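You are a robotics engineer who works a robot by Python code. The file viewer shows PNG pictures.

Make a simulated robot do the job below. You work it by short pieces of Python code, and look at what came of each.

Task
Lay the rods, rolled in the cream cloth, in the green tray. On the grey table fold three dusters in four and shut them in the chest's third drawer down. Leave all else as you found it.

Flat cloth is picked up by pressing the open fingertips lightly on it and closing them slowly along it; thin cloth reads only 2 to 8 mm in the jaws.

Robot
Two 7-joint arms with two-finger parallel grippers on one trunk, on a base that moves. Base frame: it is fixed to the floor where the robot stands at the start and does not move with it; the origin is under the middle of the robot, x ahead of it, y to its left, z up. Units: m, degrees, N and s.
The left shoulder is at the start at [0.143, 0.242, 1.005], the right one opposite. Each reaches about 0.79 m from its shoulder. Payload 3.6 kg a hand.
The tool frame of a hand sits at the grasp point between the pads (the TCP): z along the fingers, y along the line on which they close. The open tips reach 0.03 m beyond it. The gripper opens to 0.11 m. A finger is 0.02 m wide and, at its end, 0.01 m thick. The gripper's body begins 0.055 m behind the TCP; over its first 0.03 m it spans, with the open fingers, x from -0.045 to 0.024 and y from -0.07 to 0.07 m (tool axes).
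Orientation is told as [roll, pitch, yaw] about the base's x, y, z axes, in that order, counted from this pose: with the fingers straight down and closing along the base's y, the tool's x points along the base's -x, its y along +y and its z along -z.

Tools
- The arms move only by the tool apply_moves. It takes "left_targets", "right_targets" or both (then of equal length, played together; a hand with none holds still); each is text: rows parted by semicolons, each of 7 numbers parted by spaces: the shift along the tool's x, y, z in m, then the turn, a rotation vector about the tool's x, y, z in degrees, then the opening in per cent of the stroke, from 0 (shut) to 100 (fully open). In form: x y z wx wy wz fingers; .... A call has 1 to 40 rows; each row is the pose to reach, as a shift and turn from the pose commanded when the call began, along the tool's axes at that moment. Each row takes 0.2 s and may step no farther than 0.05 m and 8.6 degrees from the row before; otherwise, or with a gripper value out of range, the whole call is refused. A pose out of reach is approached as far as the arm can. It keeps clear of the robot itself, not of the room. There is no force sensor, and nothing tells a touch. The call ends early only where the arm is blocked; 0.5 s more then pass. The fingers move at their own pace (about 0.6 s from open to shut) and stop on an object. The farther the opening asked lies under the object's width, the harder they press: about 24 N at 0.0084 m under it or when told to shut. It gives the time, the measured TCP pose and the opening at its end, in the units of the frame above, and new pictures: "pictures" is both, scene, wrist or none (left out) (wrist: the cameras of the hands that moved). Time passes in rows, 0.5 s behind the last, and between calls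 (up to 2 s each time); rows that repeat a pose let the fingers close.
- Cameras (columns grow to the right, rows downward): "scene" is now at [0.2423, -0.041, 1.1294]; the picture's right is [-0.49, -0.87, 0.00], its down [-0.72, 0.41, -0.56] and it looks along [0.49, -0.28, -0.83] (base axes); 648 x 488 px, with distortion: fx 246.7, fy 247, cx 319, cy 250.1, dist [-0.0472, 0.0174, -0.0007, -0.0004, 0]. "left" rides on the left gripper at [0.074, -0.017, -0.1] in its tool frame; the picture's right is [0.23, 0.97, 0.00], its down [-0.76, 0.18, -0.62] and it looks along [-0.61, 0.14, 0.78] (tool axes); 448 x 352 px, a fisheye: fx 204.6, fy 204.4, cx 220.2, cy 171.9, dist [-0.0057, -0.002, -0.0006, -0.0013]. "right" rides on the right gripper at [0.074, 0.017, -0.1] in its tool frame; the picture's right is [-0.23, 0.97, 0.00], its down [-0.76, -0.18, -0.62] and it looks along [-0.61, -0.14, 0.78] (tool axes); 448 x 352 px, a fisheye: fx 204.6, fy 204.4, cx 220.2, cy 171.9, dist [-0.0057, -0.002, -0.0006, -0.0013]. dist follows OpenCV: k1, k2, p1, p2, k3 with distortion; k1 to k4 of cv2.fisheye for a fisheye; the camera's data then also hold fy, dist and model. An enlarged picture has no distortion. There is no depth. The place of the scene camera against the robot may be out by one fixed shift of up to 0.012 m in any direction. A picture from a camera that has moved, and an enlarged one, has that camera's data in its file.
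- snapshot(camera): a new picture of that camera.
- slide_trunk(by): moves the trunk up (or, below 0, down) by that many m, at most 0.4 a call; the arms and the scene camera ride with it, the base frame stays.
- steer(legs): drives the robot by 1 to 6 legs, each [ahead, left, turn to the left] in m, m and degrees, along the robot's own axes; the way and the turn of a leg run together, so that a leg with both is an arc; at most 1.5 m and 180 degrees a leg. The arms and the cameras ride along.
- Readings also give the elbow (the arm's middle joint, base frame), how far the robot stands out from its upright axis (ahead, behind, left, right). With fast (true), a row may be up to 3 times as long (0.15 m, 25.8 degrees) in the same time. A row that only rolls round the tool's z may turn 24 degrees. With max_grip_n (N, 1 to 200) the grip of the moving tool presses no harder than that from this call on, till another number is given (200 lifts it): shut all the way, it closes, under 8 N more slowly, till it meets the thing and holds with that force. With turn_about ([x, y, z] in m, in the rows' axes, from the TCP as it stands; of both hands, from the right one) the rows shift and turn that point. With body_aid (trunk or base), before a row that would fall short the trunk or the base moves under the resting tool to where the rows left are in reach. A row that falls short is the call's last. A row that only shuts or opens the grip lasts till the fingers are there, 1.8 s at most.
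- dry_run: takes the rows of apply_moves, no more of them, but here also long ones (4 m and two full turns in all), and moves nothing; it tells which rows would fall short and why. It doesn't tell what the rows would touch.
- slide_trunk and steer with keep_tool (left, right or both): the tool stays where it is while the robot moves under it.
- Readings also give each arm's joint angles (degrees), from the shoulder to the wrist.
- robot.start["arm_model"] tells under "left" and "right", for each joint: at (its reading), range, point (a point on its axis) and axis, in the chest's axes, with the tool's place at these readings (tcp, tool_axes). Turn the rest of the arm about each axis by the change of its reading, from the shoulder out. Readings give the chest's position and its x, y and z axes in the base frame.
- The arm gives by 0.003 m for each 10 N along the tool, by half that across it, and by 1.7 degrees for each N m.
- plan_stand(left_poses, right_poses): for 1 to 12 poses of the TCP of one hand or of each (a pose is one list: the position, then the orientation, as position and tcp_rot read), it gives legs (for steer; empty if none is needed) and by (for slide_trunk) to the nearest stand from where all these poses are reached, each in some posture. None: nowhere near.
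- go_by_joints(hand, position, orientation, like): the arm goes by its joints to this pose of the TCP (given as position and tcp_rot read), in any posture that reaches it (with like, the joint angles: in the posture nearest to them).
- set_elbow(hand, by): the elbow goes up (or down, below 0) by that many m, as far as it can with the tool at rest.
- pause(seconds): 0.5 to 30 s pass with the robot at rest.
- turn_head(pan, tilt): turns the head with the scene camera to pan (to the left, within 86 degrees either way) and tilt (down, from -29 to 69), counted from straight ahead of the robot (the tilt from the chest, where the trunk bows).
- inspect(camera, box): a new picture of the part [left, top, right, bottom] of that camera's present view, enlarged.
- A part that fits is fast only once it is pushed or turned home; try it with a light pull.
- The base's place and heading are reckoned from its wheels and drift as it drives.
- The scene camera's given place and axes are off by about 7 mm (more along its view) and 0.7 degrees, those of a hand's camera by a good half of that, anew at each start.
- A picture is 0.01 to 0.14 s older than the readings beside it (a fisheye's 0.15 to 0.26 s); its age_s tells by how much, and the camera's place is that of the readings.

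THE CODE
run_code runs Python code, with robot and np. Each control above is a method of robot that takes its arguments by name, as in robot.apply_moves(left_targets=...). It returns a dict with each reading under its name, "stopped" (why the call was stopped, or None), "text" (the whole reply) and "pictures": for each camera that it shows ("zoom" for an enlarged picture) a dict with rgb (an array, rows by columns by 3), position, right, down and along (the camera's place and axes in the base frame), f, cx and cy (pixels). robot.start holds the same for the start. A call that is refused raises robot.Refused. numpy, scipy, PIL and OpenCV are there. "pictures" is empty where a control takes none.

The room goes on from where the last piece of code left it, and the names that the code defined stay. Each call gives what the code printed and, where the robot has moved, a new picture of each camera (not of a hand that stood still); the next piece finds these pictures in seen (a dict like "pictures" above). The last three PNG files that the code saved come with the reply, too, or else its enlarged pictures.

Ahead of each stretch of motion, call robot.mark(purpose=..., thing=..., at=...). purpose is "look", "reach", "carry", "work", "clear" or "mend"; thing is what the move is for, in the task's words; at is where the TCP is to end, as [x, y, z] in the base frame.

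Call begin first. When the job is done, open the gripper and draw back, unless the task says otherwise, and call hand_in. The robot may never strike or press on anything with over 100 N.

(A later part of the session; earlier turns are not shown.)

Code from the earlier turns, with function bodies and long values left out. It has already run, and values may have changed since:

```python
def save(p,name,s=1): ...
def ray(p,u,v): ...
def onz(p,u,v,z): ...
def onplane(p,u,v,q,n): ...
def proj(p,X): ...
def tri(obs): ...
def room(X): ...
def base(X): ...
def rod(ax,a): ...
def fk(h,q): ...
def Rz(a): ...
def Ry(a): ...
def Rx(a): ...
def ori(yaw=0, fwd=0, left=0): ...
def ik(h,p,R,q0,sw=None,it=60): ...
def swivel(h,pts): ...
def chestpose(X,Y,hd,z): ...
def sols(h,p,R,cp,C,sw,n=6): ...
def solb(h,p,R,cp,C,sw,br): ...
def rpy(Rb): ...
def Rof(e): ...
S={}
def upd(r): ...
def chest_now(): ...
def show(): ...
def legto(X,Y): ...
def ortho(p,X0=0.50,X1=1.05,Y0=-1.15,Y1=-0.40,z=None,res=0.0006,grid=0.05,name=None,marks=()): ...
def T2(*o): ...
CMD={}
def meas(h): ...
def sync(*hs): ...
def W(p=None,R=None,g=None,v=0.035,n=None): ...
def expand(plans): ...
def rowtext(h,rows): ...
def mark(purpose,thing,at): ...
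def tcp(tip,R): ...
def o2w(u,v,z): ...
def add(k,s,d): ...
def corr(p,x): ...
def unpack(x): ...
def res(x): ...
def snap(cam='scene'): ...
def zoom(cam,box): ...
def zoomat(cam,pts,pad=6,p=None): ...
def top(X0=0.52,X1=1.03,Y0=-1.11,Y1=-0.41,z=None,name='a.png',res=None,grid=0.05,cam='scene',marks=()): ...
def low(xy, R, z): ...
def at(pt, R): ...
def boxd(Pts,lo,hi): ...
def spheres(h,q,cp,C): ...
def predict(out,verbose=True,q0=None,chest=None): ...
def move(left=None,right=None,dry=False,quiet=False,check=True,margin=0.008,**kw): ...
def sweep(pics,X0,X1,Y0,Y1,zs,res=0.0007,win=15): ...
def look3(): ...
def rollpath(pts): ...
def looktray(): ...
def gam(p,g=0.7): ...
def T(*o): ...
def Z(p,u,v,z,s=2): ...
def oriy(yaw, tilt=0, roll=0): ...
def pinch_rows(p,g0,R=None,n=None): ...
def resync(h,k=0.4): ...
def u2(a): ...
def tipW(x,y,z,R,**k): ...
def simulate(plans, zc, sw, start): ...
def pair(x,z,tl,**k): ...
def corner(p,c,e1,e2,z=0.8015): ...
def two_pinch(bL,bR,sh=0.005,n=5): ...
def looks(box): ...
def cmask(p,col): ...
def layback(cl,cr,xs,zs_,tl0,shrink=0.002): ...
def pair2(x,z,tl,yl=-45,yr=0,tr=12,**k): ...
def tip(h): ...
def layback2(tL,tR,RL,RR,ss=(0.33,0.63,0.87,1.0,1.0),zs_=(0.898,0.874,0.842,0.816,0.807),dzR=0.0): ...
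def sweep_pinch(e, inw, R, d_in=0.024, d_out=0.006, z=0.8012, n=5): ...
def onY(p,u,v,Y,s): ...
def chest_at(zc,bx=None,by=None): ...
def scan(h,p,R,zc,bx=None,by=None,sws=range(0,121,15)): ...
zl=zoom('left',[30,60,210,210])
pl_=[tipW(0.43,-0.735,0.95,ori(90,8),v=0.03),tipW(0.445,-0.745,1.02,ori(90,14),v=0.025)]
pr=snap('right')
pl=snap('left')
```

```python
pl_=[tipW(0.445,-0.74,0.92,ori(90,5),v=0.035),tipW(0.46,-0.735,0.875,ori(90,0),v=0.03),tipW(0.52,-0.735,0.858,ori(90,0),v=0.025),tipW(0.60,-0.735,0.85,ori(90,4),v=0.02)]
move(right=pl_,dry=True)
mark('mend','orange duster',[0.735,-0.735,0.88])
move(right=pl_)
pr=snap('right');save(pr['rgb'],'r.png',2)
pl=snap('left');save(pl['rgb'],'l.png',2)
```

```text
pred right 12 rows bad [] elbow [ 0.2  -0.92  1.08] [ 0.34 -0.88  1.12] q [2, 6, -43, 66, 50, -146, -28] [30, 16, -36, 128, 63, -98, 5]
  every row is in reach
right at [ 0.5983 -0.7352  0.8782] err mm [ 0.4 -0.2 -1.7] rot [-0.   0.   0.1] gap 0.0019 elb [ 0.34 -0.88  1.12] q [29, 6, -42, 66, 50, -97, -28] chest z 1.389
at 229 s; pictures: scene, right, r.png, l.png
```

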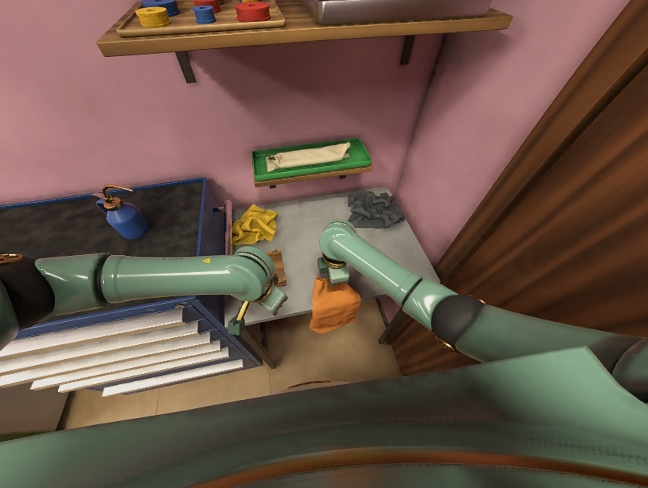

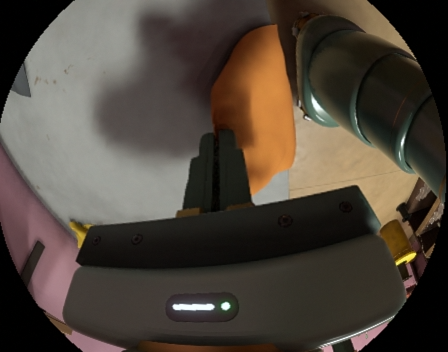

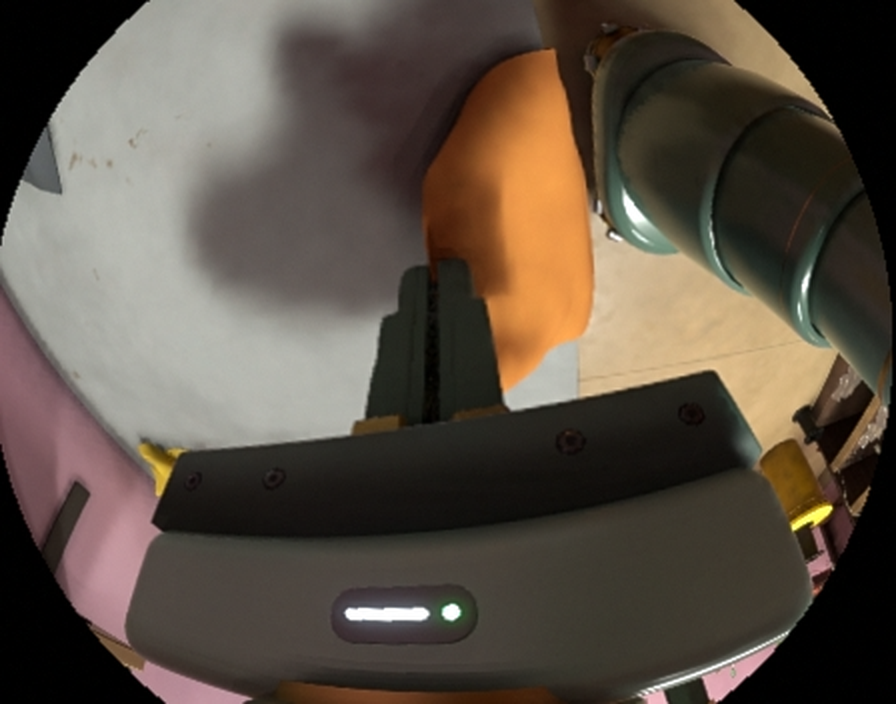

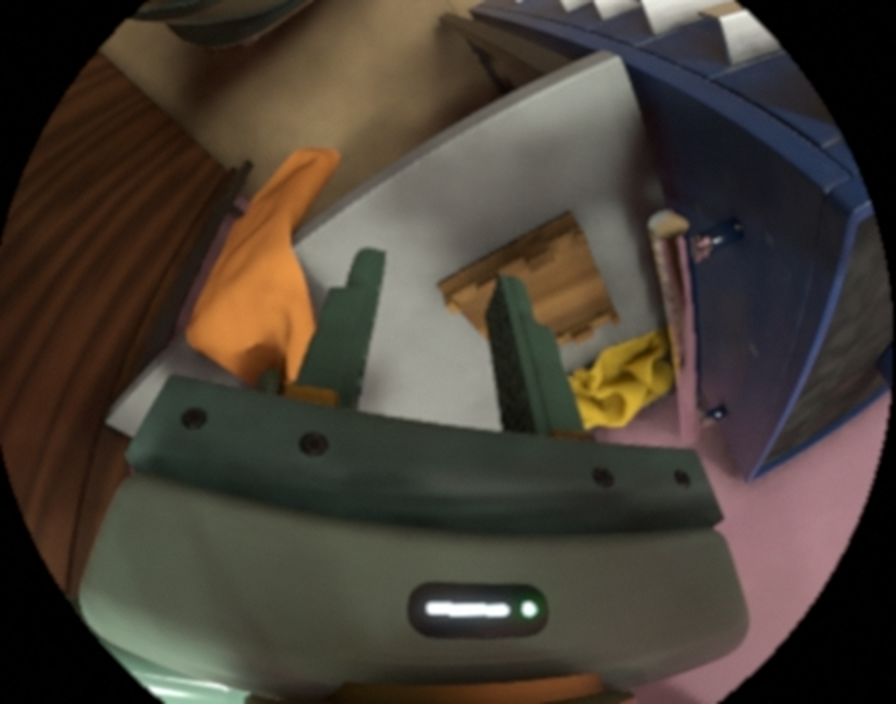

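```python
mark('mend','orange duster',[0.81,-0.735,0.88])
r=upd(robot.steer(legs=[legto(0.2966,-0.615)]));sync();CMD['right'][2]=0.0;show()
pl_=[tipW(0.815,-0.735,0.85,ori(90,22),v=0.02)]
move(right=pl_)
top(0.50,1.03,-1.10,-0.38,0.803,'top.png')
pr=snap('right');save(pr['rgb'],'r.png',2)
```

```text
t 232.2 stop None base [ 0.2957 -0.6163] -3.7 chest [ 0.3054 -0.615   1.3892] out [0.498, 0.311, 0.419, 0.329]
  left [ 0.6613 -0.551   0.9598] z [ 0.21  0.   -0.98] y [0.69 0.7  0.15] gap 0.0401 elb [ 0.598 -0.279  1.237] q [61.0, 27.0, -101.0, 106.0, 70.0, -90.0, 74.0] sw 84
  right [ 0.7323 -0.7383  0.8777] z [ 0.07  0.   -1.  ] y [-1.    0.   -0.07] gap 0.0019 elb [ 0.471 -0.878  1.124] q [29.0, 6.0, -42.0, 67.0, 50.0, -97.0, -28.0] sw 29
right at [ 0.8057 -0.7341  0.8782] err mm [2.  0.9 0.4] rot [-0.1  0.1  0.2] gap 0.0017 elb [ 0.49 -0.88  1.14] q [34, 5, -48, 58, 34, -72, -33] chest z 1.3892
top.png X=1.030-v*0.000576 Y=-0.380-u*0.000576
at 234 s; pictures: scene, right, left, top.png, r.png
```

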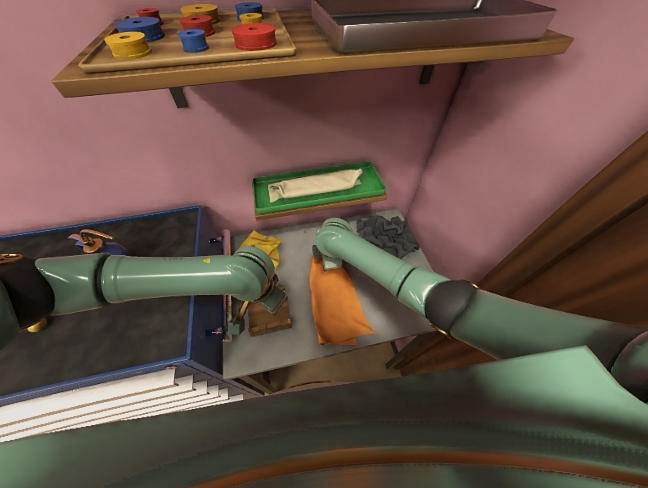

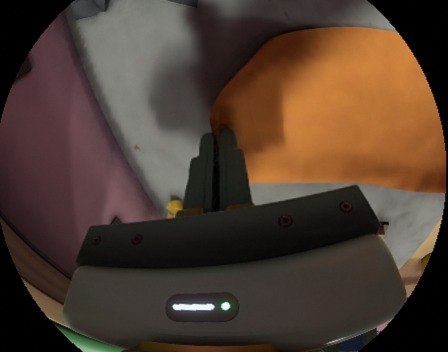

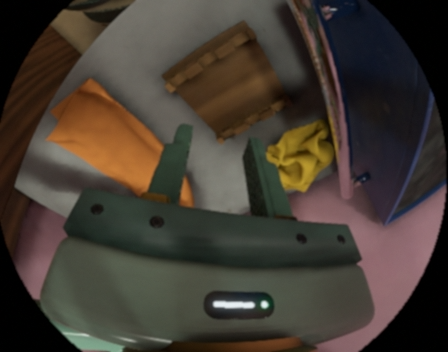

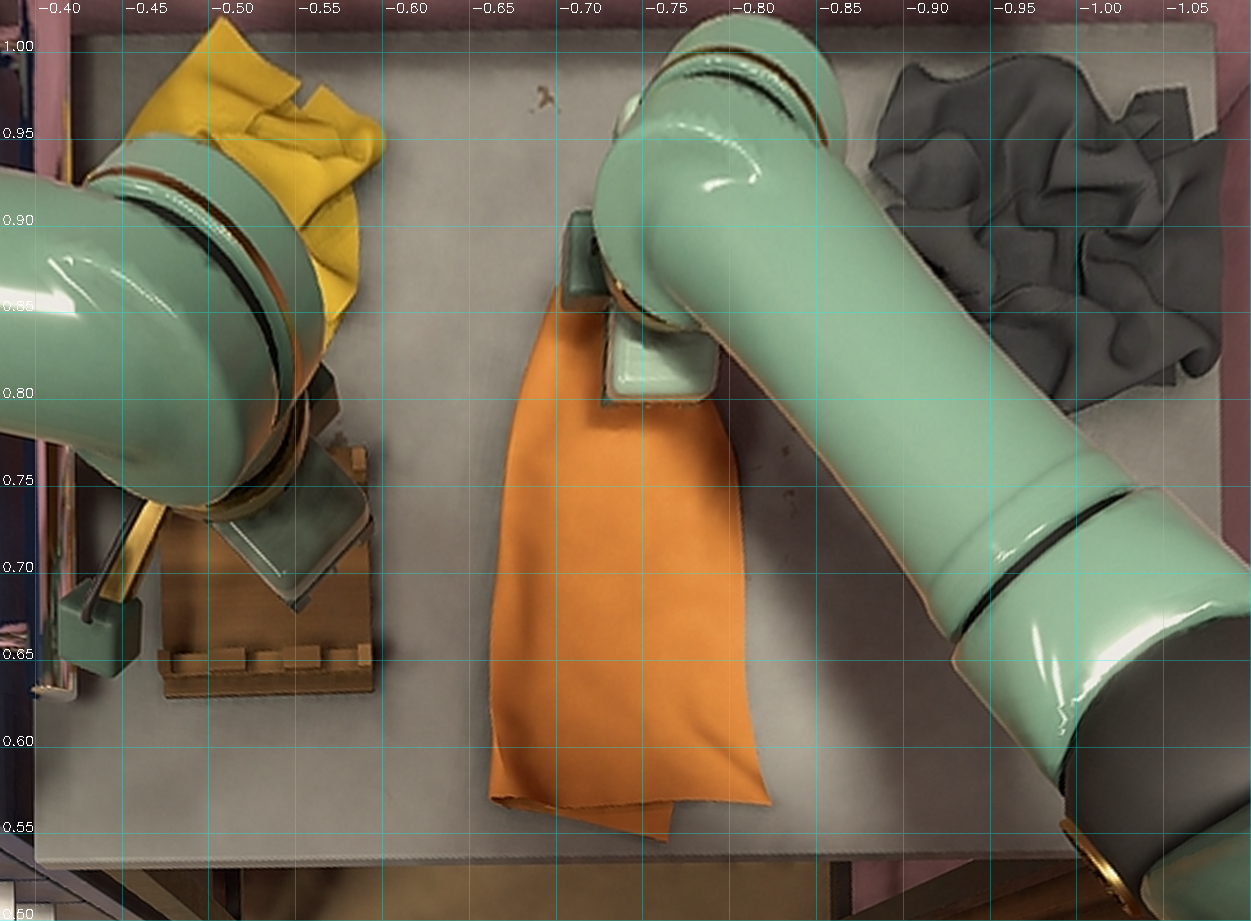

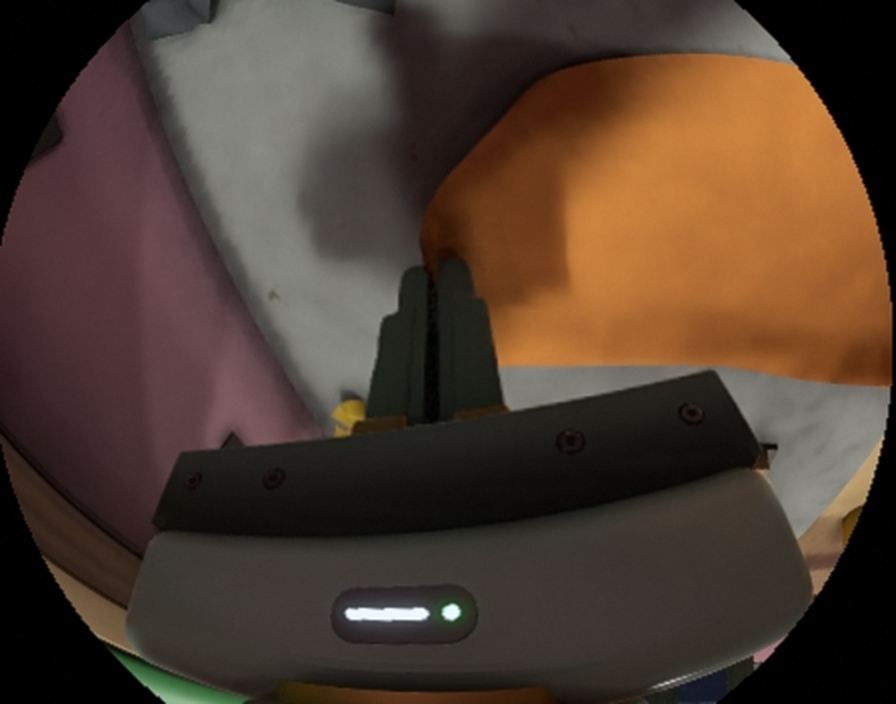

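```python
RLp=ori(-60,8,-12)
print(RLp[:,2],RLp[:,1])
L=[W(tcp([0.63,-0.66,0.90],RLp),RLp,g=0.0,v=0.03),W(tcp([0.612,-0.735,0.83],RLp),RLp,v=0.03)]
Rr=[tipW(0.835,-0.735,0.85,ori(90,26),v=0.01)]
move(left=L,right=Rr,dry=True)
move(left=L+[W(tcp([0.612,-0.735,0.804],RLp)),W(tcp([0.597,-0.68,0.804],RLp))],right=Rr,dry=True)
```

```text
[ 0.1392 -0.2059 -0.9686] [0.8576 0.5141 0.0139]
 pred left 8 rows bad [] elbow [ 0.55 -0.43  1.17] [ 0.59 -0.29  1.23] q [47, -2, -103, 70, 58, -87, 52] [60, 24, -101, 103, 68, -66, 70]
 pred right 8 rows bad [] elbow [ 0.49 -0.87  1.14] [ 0.5  -0.87  1.14] q [34, 4, -49, 54, 29, -70, -33] [35, 5, -48, 57, 32, -65, -33]
  tight {('arm', 'arm'): (0.022, '', 7)}
  every row is in reach
 pred left 11 rows bad [] elbow [ 0.54 -0.44  1.16] [ 0.59 -0.29  1.23] q [45, -4, -105, 62, 52, -87, 48] [60, 24, -101, 103, 68, -61, 70]
 pred right 11 rows bad [] elbow [ 0.49 -0.87  1.14] [ 0.5  -0.87  1.14] q [34, 4, -49, 54, 29, -70, -33] [35, 5, -48, 57, 32, -65, -33]
  tight {('arm', 'arm'): (0.022, '', 7)}
  every row is in reach
at 234 s; pictures: scene
```

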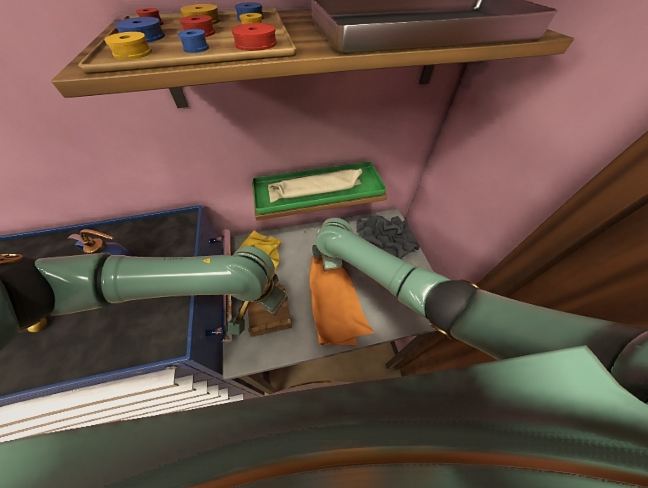

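```python
RLp=ori(-60,10,-14)
dzl=0.009*abs(RLp[2,0])+0.009*abs(RLp[2,1]);print(dzl)
L=[W(tcp([0.63,-0.66,0.90],RLp),RLp,g=0.0,v=0.03),W(tcp([0.612,-0.735,0.835],RLp),RLp,v=0.03),W(tcp([0.612,-0.735,0.818],RLp),n=2)]
Rr=[tipW(0.835,-0.735,0.85,ori(90,26),v=0.01)]
mark('mend','orange duster',tcp([0.597,-0.68,0.805],RLp))
move(left=L,right=Rr)
e=meas('left')[0]-CMD['left'][0]
zp=0.8012+dzl-e[2]
move(left=[W(tcp([0.612,-0.735,zp],RLp),n=2),W(n=1),W(tcp([0.598,-0.682,zp],RLp),v=0.012)])
top(0.52,0.88,-0.92,-0.56,0.803,'top.png')
pl=snap('left');save(pl['rgb'],'l.png',2)
```

```text
0.002868401659144409
left at [ 0.6072 -0.7279  0.8465] err mm [ 0.4 -0.  -0.2] rot [-0.1 -0.3 -0.1] gap 0.0 elb [ 0.55 -0.43  1.16] q [45, -2, -103, 69, 52, -62, 53] chest z 1.3908
right at [ 0.8231 -0.7349  0.8769] err mm [ 1.2  0.1 -0.1] rot [-0.   0.1  0.1] gap 0.0017 elb [ 0.5  -0.87  1.14] q [36, 4, -49, 53, 30, -64, -34] chest z 1.3908
left at [ 0.5914 -0.6756  0.8332] err mm [-1.4 -0.7  0.3] rot [-0.1 -0.3 -0.1] gap 0.0 elb [ 0.55 -0.37  1.16] q [44, 8, -106, 79, 47, -62, 57] chest z 1.3892
top.png X=0.880-v*0.000379 Y=-0.560-u*0.000379
at 238 s; pictures: scene, right, left, top.png, l.png
```

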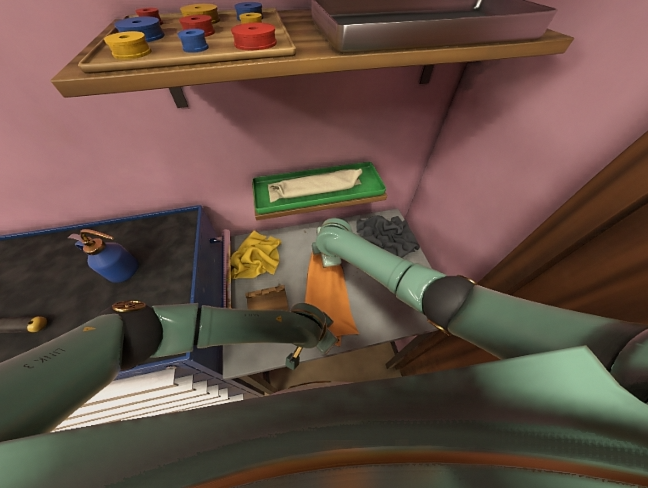

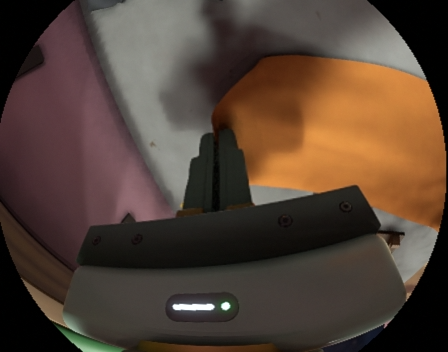

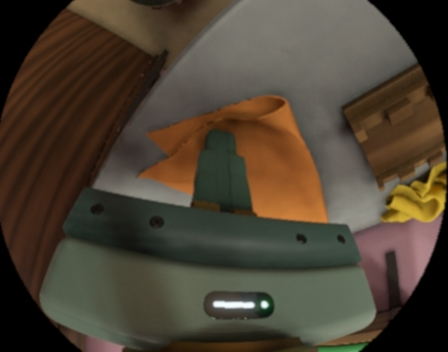

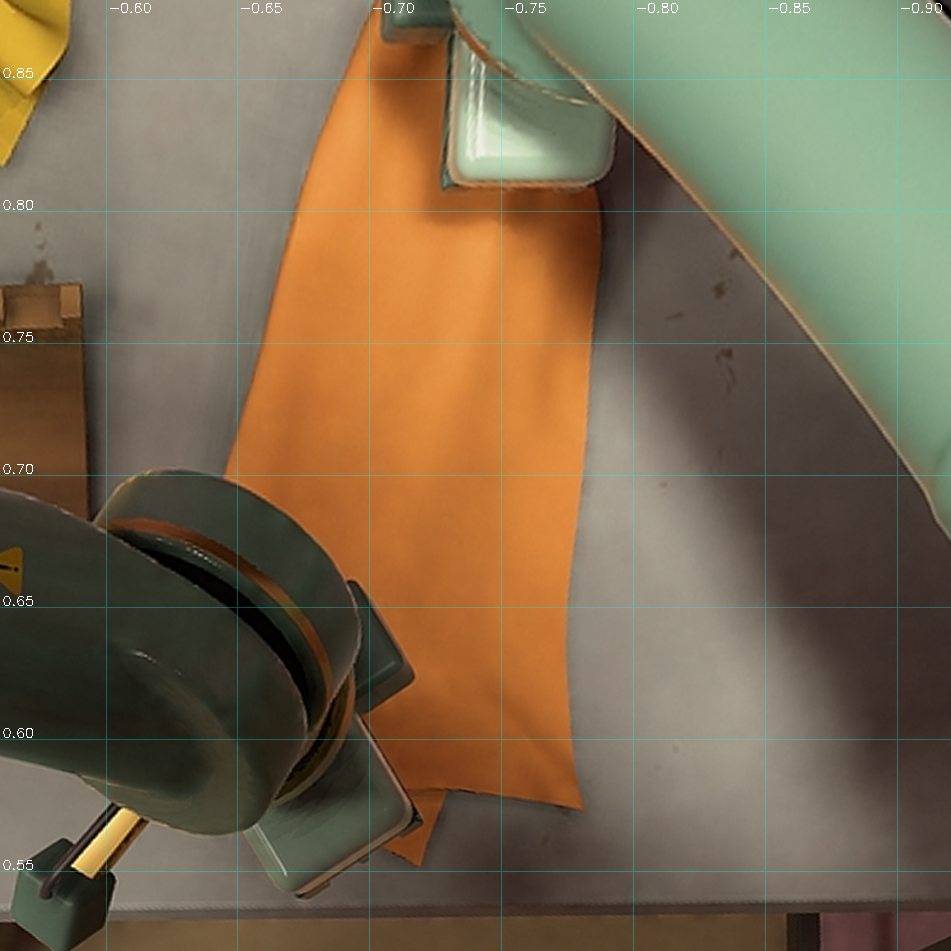

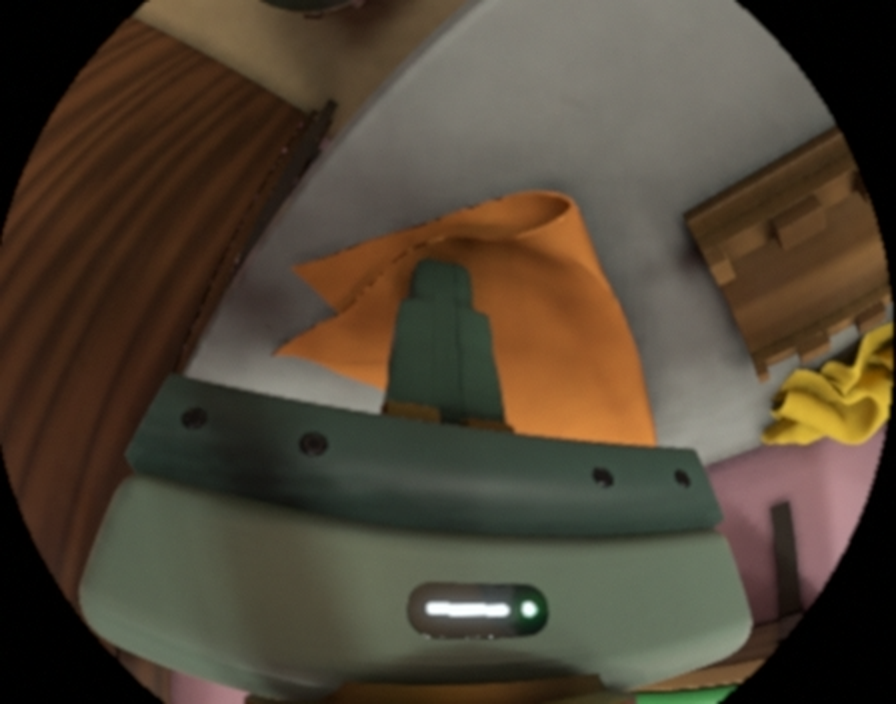

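```python
RLq=oriy(-90,12)
pB=low([0.601,-0.768],RLq,0.8003)
L=[W(tcp([0.598,-0.70,0.828],RLp),v=0.02),W(pB+[0,0,0.025],RLq,g=0.032,v=0.025),W(pB+[0,0,0.008],n=1)]
move(left=L,dry=True)
mark('mend','orange duster',pB)
move(left=L)
e=meas('left')[0]-CMD['left'][0]
pl=snap('left');save(pl['rgb'],'l.png',2)
ortho(pl,0.52,0.70,-0.82,-0.60,0.8015,0.0003,0.02,'o.png',[tip('left')[:2]])
```

```text
pred left 7 rows bad [] elbow [ 0.55 -0.48  1.16] [ 0.56 -0.38  1.19] q [45, -12, -108, 51, 49, -66, 7] [51, 7, -104, 81, 75, -57, 59]
  tight {('arm', 'arm'): (-0.012, '', 5)}
  every row is in reach
  tight {('arm', 'arm'): (-0.012, '', 5)}
 pred left 7 rows bad [] elbow [ 0.55 -0.48  1.16] [ 0.56 -0.38  1.19] q [45, -12, -108, 51, 49, -66, 7] [51, 7, -104, 81, 75, -57, 59]
  tight {('arm', 'arm'): (-0.012, '', 5)}
every row is in reach
Traceback (most recent call last):
  File "code92", line 6, in <module>
    move(left=L)
    ~~~~^^^^^^^^
  File "code33", line 46, in move
    if 'every row is in reach' not in t or c<margin: predict(out);print(t);raise RuntimeError('not in reach or too tight; nothing moved')
                                                                           ^^^^^^^^^^^^^^^^^^^^^^^^^^^^^^^^^^^^^^^^^^^^^^^^^^^^^^^^^^^^^^
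RuntimeError: not in reach or too tight; nothing moved
at 238 s; pictures: scene
```

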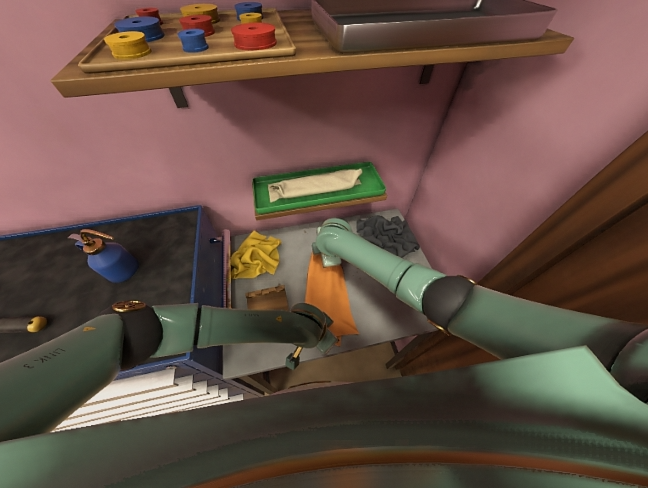

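```python
RLq=oriy(-84,26)
pB=low([0.601,-0.766],RLq,0.8003)
L=[W(tcp([0.598,-0.70,0.828],RLp),v=0.02),W(pB+[0,0,0.025],RLq,g=0.032,v=0.025),W(pB+[0,0,0.008],n=1)]
move(left=L,dry=True)
mark('mend','orange duster',pB)
move(left=L)
e=meas('left')[0]-CMD['left'][0]
pl=snap('left');save(pl['rgb'],'l.png',2)
ortho(pl,0.52,0.70,-0.82,-0.60,0.8015,0.0003,0.02,'o.png',[tip('left')[:2]])
```

```text
pred left 7 rows bad [] elbow [ 0.55 -0.43  1.16] [ 0.57 -0.38  1.18] q [45, -3, -111, 63, 49, -66, 16] [51, 7, -104, 81, 61, -39, 59]
  every row is in reach
left at [ 0.5989 -0.7516  0.8411] err mm [-0.7  1.3  1.7] rot [-0.2  0.1  0.2] gap 0.0323 elb [ 0.56 -0.43  1.17] q [48, -2, -109, 64, 61, -40, 16] chest z 1.3892
at 240 s; pictures: scene, left, l.png, o.png
```

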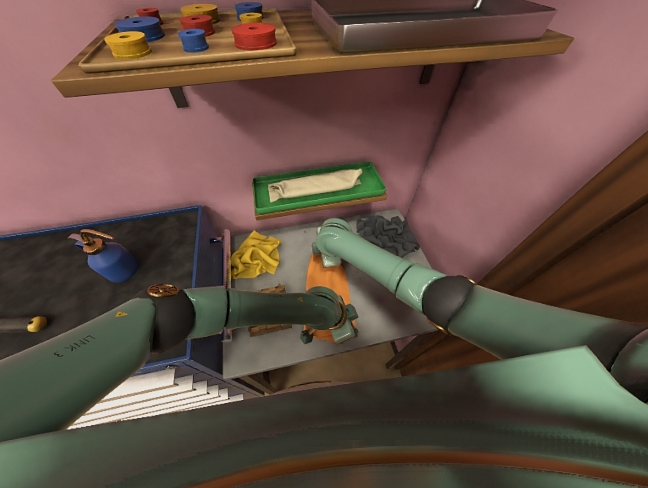

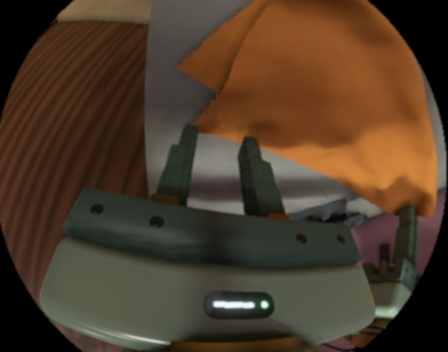

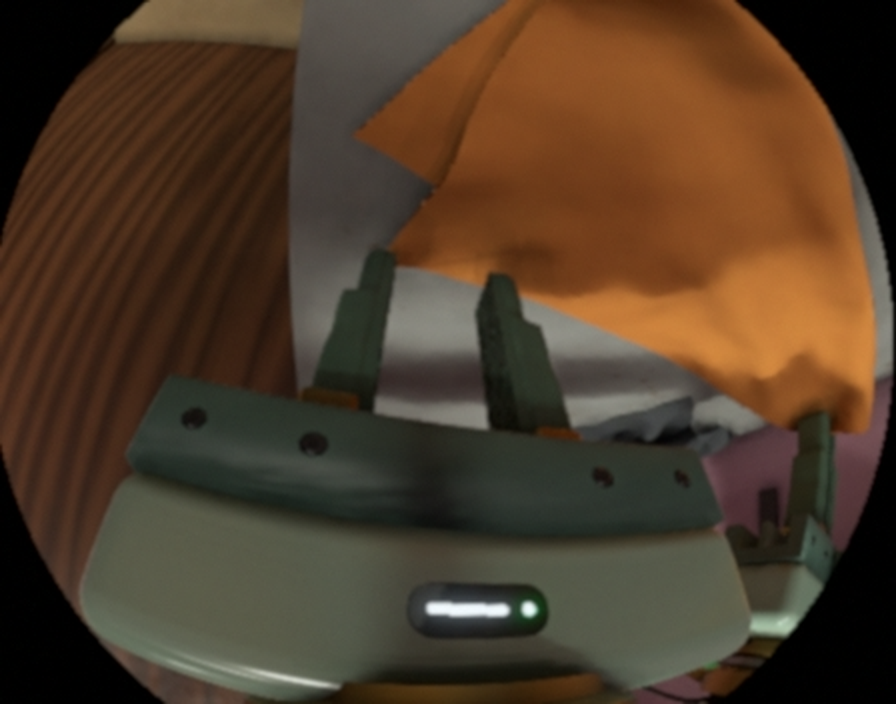

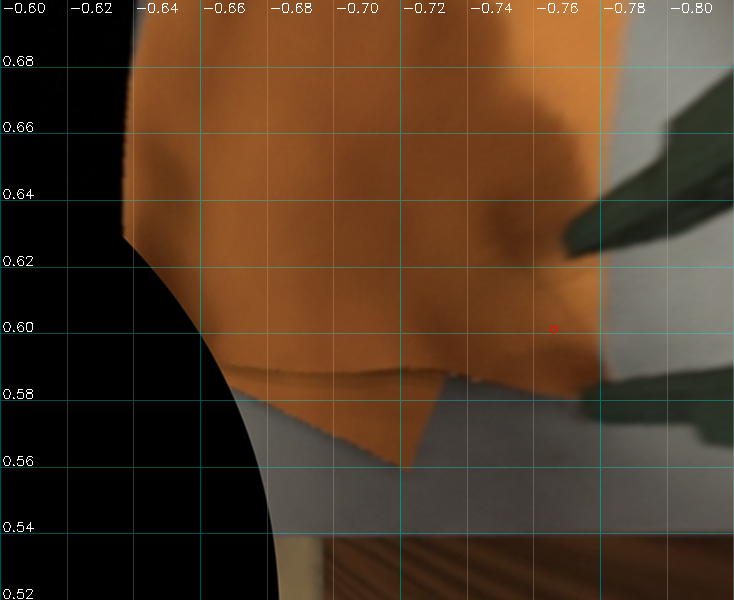

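```python
pB=low([0.607,-0.769],RLq,0.8003)-[0,0,0.001]
move(left=pinch_rows(pB,0.032))
print(S['left_finger_gap'])
L=[W(pB+[-0.003,0.02,0.035],v=0.02),W(pB+[-0.010,0.075,0.07],v=0.022),W(pB+[-0.012,0.115,0.075],v=0.02)]
mark('mend','orange duster',pB+[-0.01,0.063,0.004])
move(left=L)
pl=snap('left');save(pl['rgb'],'l.png',2)
top(0.52,0.88,-0.92,-0.56,0.803,'top.png')
```

```text
left at [ 0.6061 -0.7567  0.8325] err mm [ 0.5 -0.8  2.1] rot [-0.3 -0.  -0. ] gap 0.0042 elb [ 0.56 -0.44  1.17] q [48, -4, -110, 59, 64, -37, 11] chest z 1.3892
0.0042
left at [ 0.5963 -0.6421  0.9094] err mm [ 2.7 -1.2  4. ] rot [-0.4 -0.8 -0.2] gap 0.0019 elb [ 0.58 -0.3   1.21] q [56, 22, -109, 99, 54, -49, 28] chest z 1.3897
top.png X=0.880-v*0.000379 Y=-0.560-u*0.000379
at 250 s; pictures: scene, right, left, l.png, top.png
```

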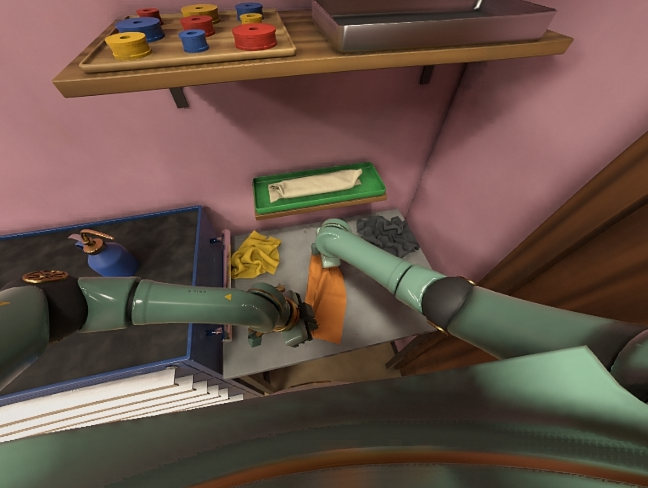

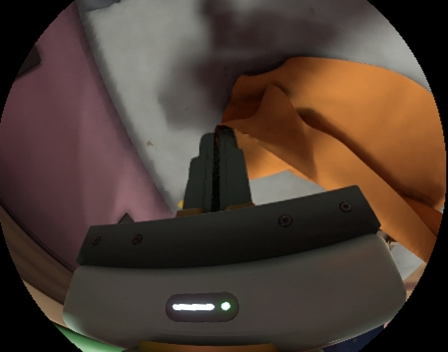

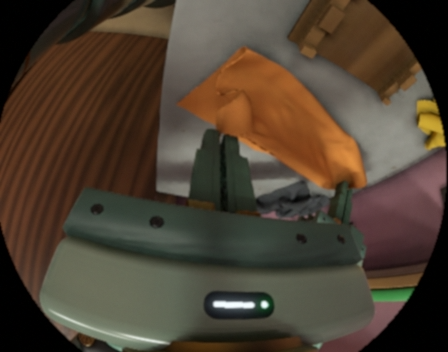

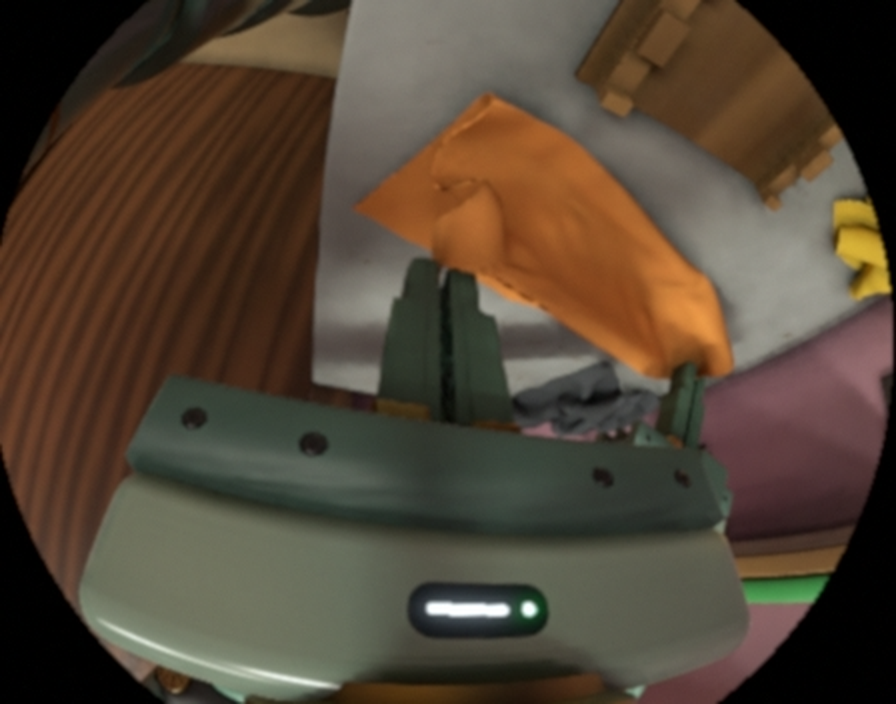

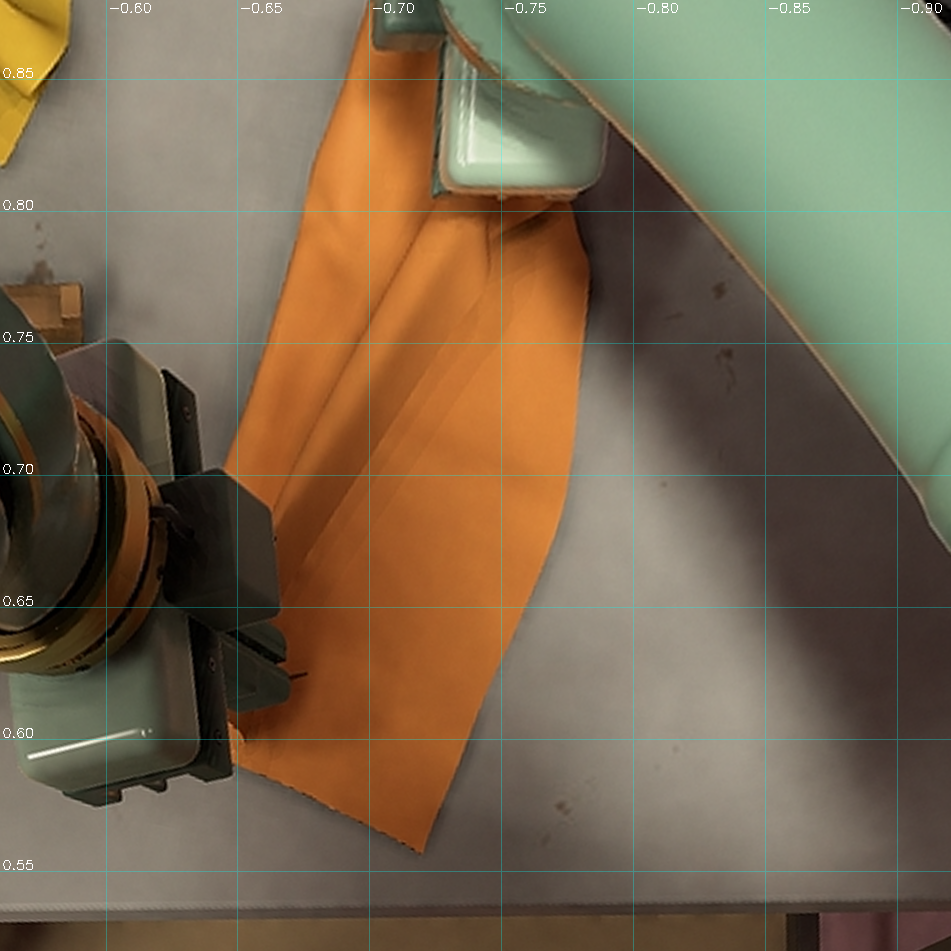

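```python
resync('left',0.5)
L=[tipW(0.605,-0.645,0.90,RLq,v=0.02),tipW(0.615,-0.615,0.948,RLq,v=0.02),tipW(0.612,-0.575,0.918,RLq,v=0.018)]
Rr=[tipW(0.805,-0.733,0.86,ori(90,24),v=0.02),tipW(0.785,-0.73,0.875,ori(90,22),v=0.02),tipW(0.775,-0.725,0.87,ori(90,22),v=0.02)]
move(left=L,right=Rr,dry=True)
move(left=L,right=Rr)
pl=snap('left');save(pl['rgb'],'l.png',2)
top(0.52,0.88,-0.92,-0.56,0.803,'top.png')
```

```text
pred left 8 rows bad [] elbow [ 0.58 -0.29  1.21] [ 0.6  -0.22  1.26] q [57, 23, -111, 100, 56, -52, 20] [66, 37, -109, 111, 64, -46, 27]
 pred right 8 rows bad [] elbow [ 0.46 -0.89  1.12] [ 0.49 -0.88  1.13] q [27, 5, -49, 60, 30, -83, -31] [33, 8, -46, 74, 34, -70, -26]
  every row is in reach
left at [ 0.6105 -0.5627  0.9448] err mm [-0.1 -0.7 -0.2] rot [-0.1  0.3  0.2] gap 0.0021 elb [ 0.58 -0.22  1.25] q [63, 37, -111, 110, 60, -46, 21] chest z 1.3889
right at [ 0.7626 -0.7234  0.8979] err mm [-1.2  1.6  0.1] rot [0.1 0.2 0. ] gap 0.002 elb [ 0.46 -0.89  1.11] q [26, 8, -47, 75, 33, -83, -26] chest z 1.3889
top.png X=0.880-v*0.000379 Y=-0.560-u*0.000379
at 252 s; pictures: scene, right, left, l.png, top.png
```

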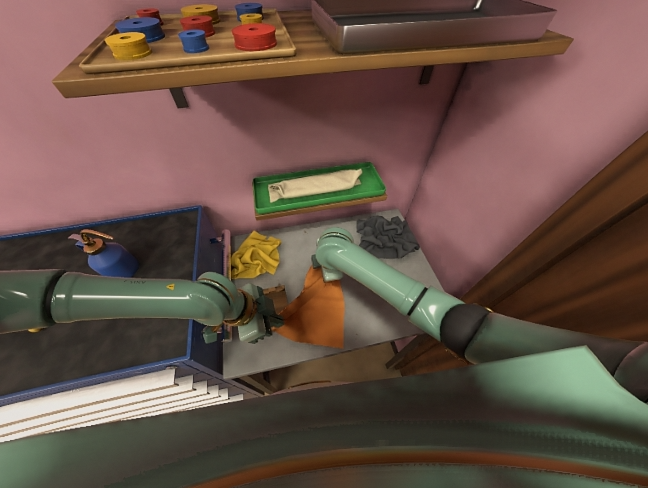

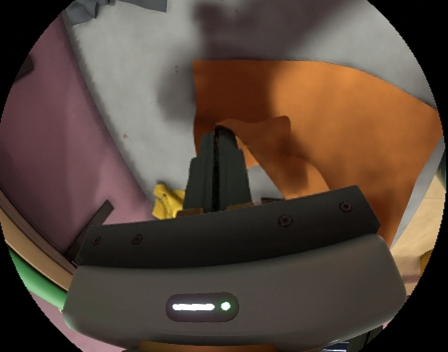

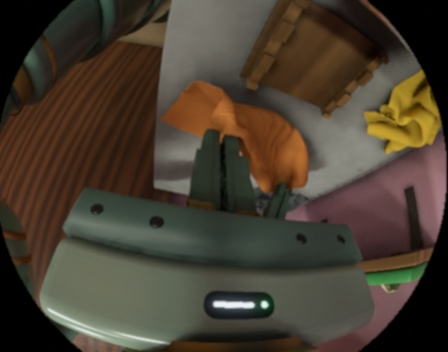

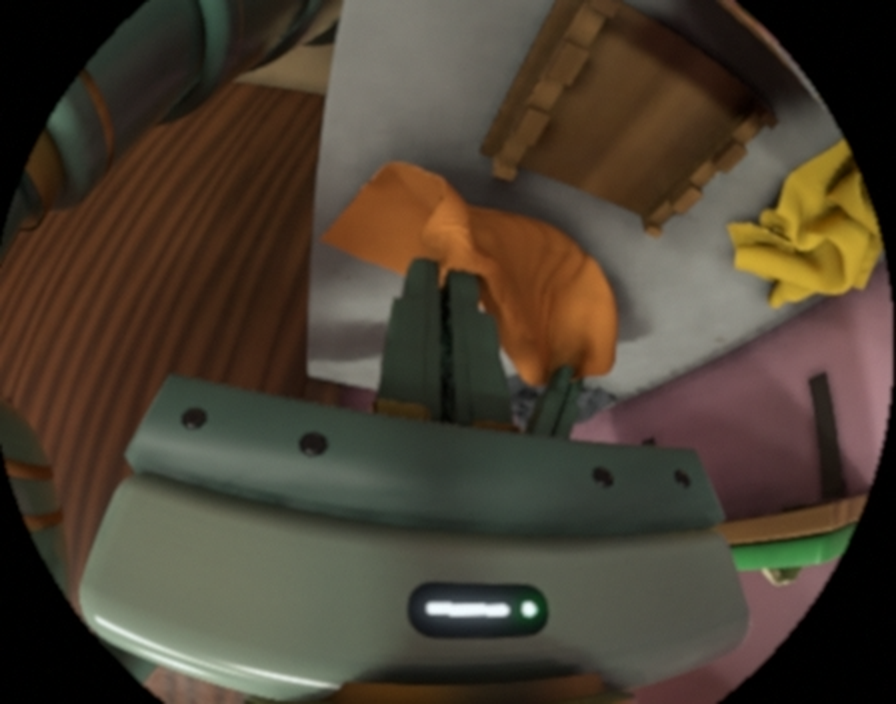

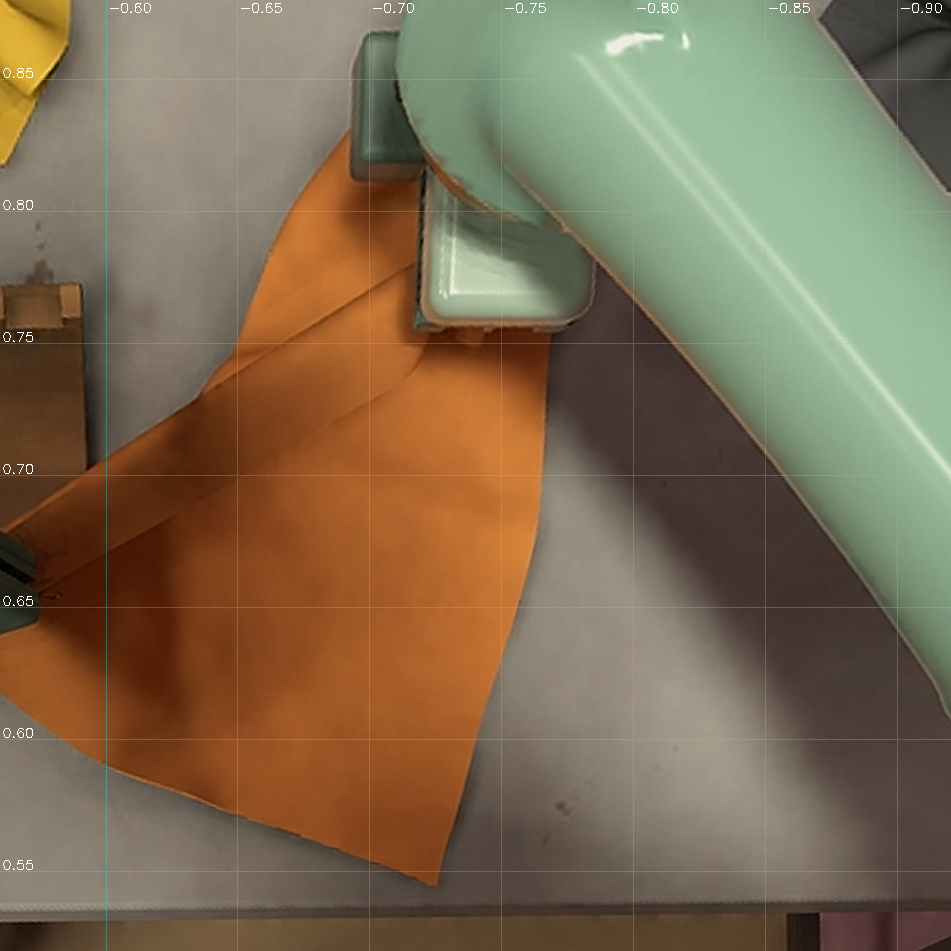

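```python
L=[tipW(0.60,-0.625,0.895,RLq,v=0.02),tipW(0.588,-0.675,0.855,RLq,v=0.02),tipW(0.581,-0.708,0.822,RLq,v=0.018),tipW(0.58,-0.71,0.811,RLq,v=0.012),W(g=0.028,n=3),tipW(0.58,-0.70,0.835,RLq,v=0.015),tipW(0.585,-0.62,0.89,ori(-60,10,-10),v=0.035),tipW(0.60,-0.54,0.93,ori(-60,10,0),v=0.035)]
Rr=[tipW(0.785,-0.728,0.862,ori(90,22),v=0.02),tipW(0.795,-0.73,0.855,ori(90,22),v=0.02),tipW(0.80,-0.732,0.852,ori(90,22),v=0.02)]
move(left=L,right=Rr)
pl=snap('left');save(pl['rgb'],'l.png',2)
top(0.52,0.88,-0.92,-0.56,0.803,'top.png')
```

```text
left at [ 0.594  -0.5427  0.9593] err mm [-0.8 -2.7 -0.2] rot [-0.   0.2  0.4] gap 0.0282 elb [ 0.58 -0.27  1.23] q [58, 29, -104, 116, 68, -96, 70] chest z 1.3886
right at [ 0.789  -0.7328  0.8789] err mm [ 0.3 -0.8 -0.9] rot [-0.3 -0.2 -0.1] gap 0.002 elb [ 0.48 -0.88  1.13] q [31, 6, -48, 63, 32, -75, -30] chest z 1.3886
top.png X=0.880-v*0.000379 Y=-0.560-u*0.000379
at 259 s; pictures: scene, right, left, l.png, top.png
```

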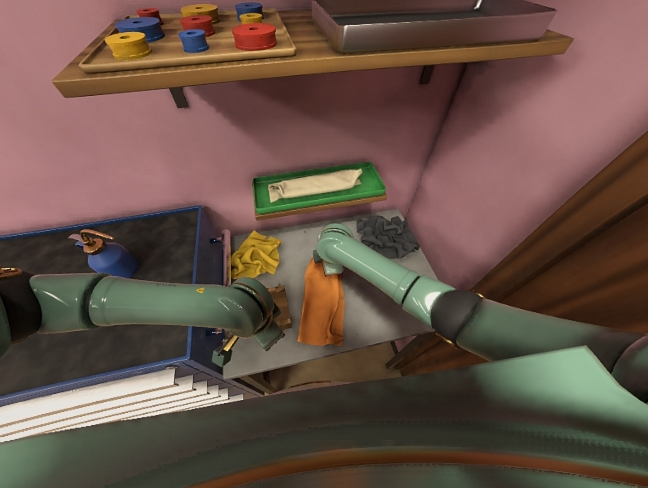

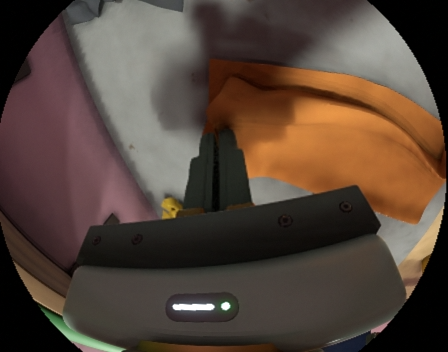

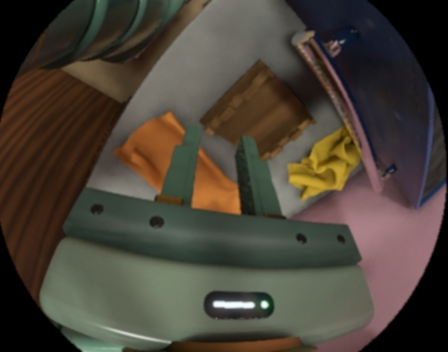

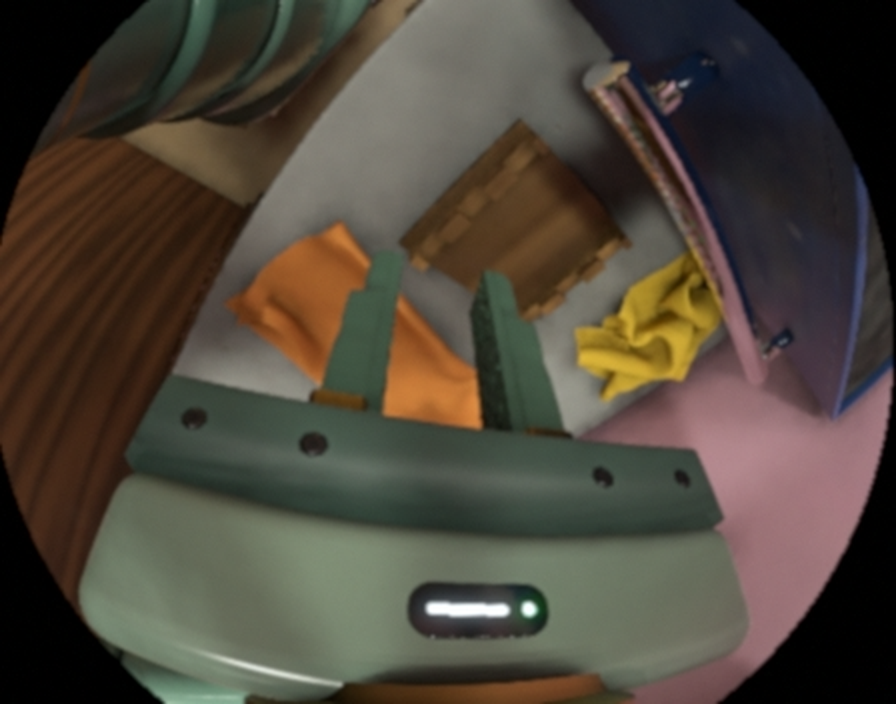

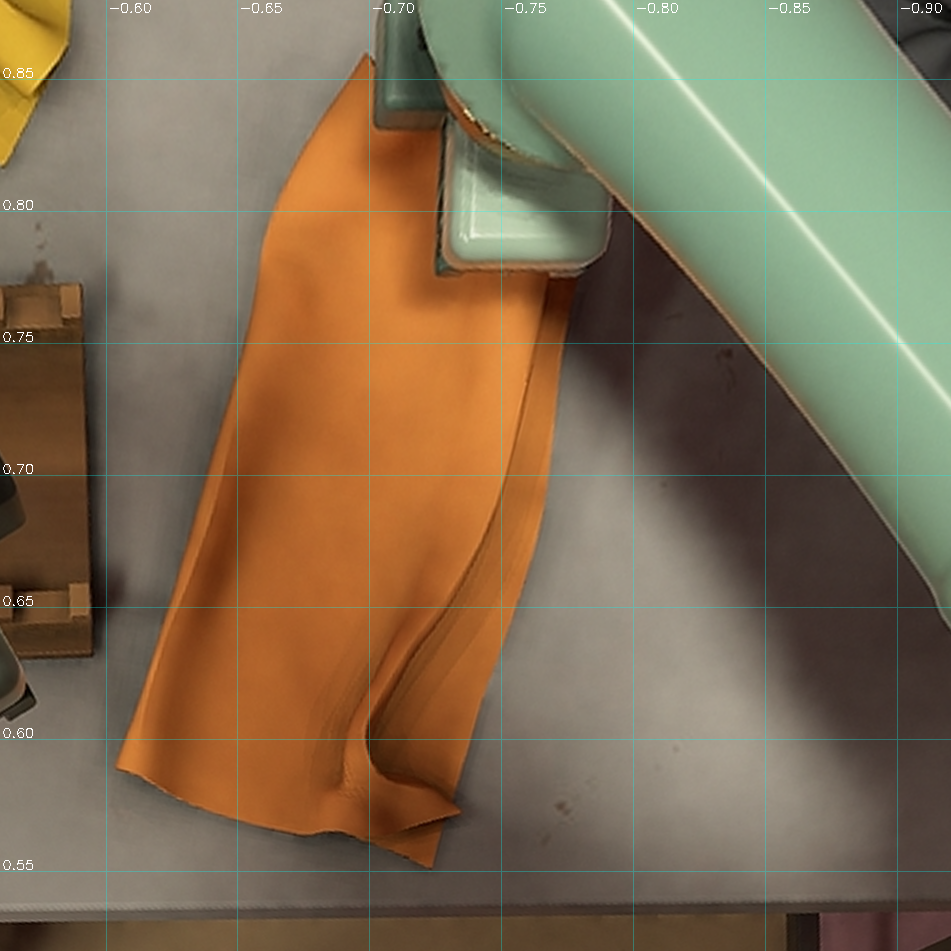

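```python
hdg=-17;ax=np.array([np.cos(np.radians(hdg)),np.sin(np.radians(hdg))]);mid=np.array([0.570,-0.665])+ax*0.136
def Rf(t,yaw=90+hdg): return Rz(yaw-90)@ori(90,t)
arc=[(0.06,0.085,16),(0.0,0.098,14),(-0.06,0.075,16),(-0.10,0.045,18),(-0.121,0.024,18)]
Rr=[tipW(*(mid+ax*s),0.80+h,Rf(t),v=0.02) for s,h,t in arc]
move(right=Rr,dry=True)
mark('work','orange duster',Rr[-1]['p'])
move(right=Rr)
pl=snap('left');save(pl['rgb'],'l.png',2)
pr=snap('right');save(pr['rgb'],'r.png',2)
top(0.52,0.88,-0.92,-0.56,0.803,'top.png')
```

```text
pred right 16 rows bad [] elbow [ 0.33 -0.87  1.08] [ 0.47 -0.85  1.12] q [3, 2, -53, 68, 17, -111, -23] [29, 6, -39, 95, 35, -83, 8]
  tight {('arm', 'arm'): (0.005, '', 15)}
  every row is in reach
  tight {('arm', 'arm'): (0.005, '', 15)}
 pred right 16 rows bad [] elbow [ 0.33 -0.87  1.08] [ 0.47 -0.85  1.12] q [3, 2, -53, 68, 17, -111, -23] [29, 6, -39, 95, 35, -83, 8]
  tight {('arm', 'arm'): (0.005, '', 15)}
every row is in reach
Traceback (most recent call last):
  File "code97", line 7, in <module>
    move(right=Rr)
    ~~~~^^^^^^^^^^
  File "code33", line 46, in move
    if 'every row is in reach' not in t or c<margin: predict(out);print(t);raise RuntimeError('not in reach or too tight; nothing moved')
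                                                                           ^^^^^^^^^^^^^^^^^^^^^^^^^^^^^^^^^^^^^^^^^^^^^^^^^^^^^^^^^^^^^^
RuntimeError: not in reach or too tight; nothing moved
at 259 s; pictures: scene
```

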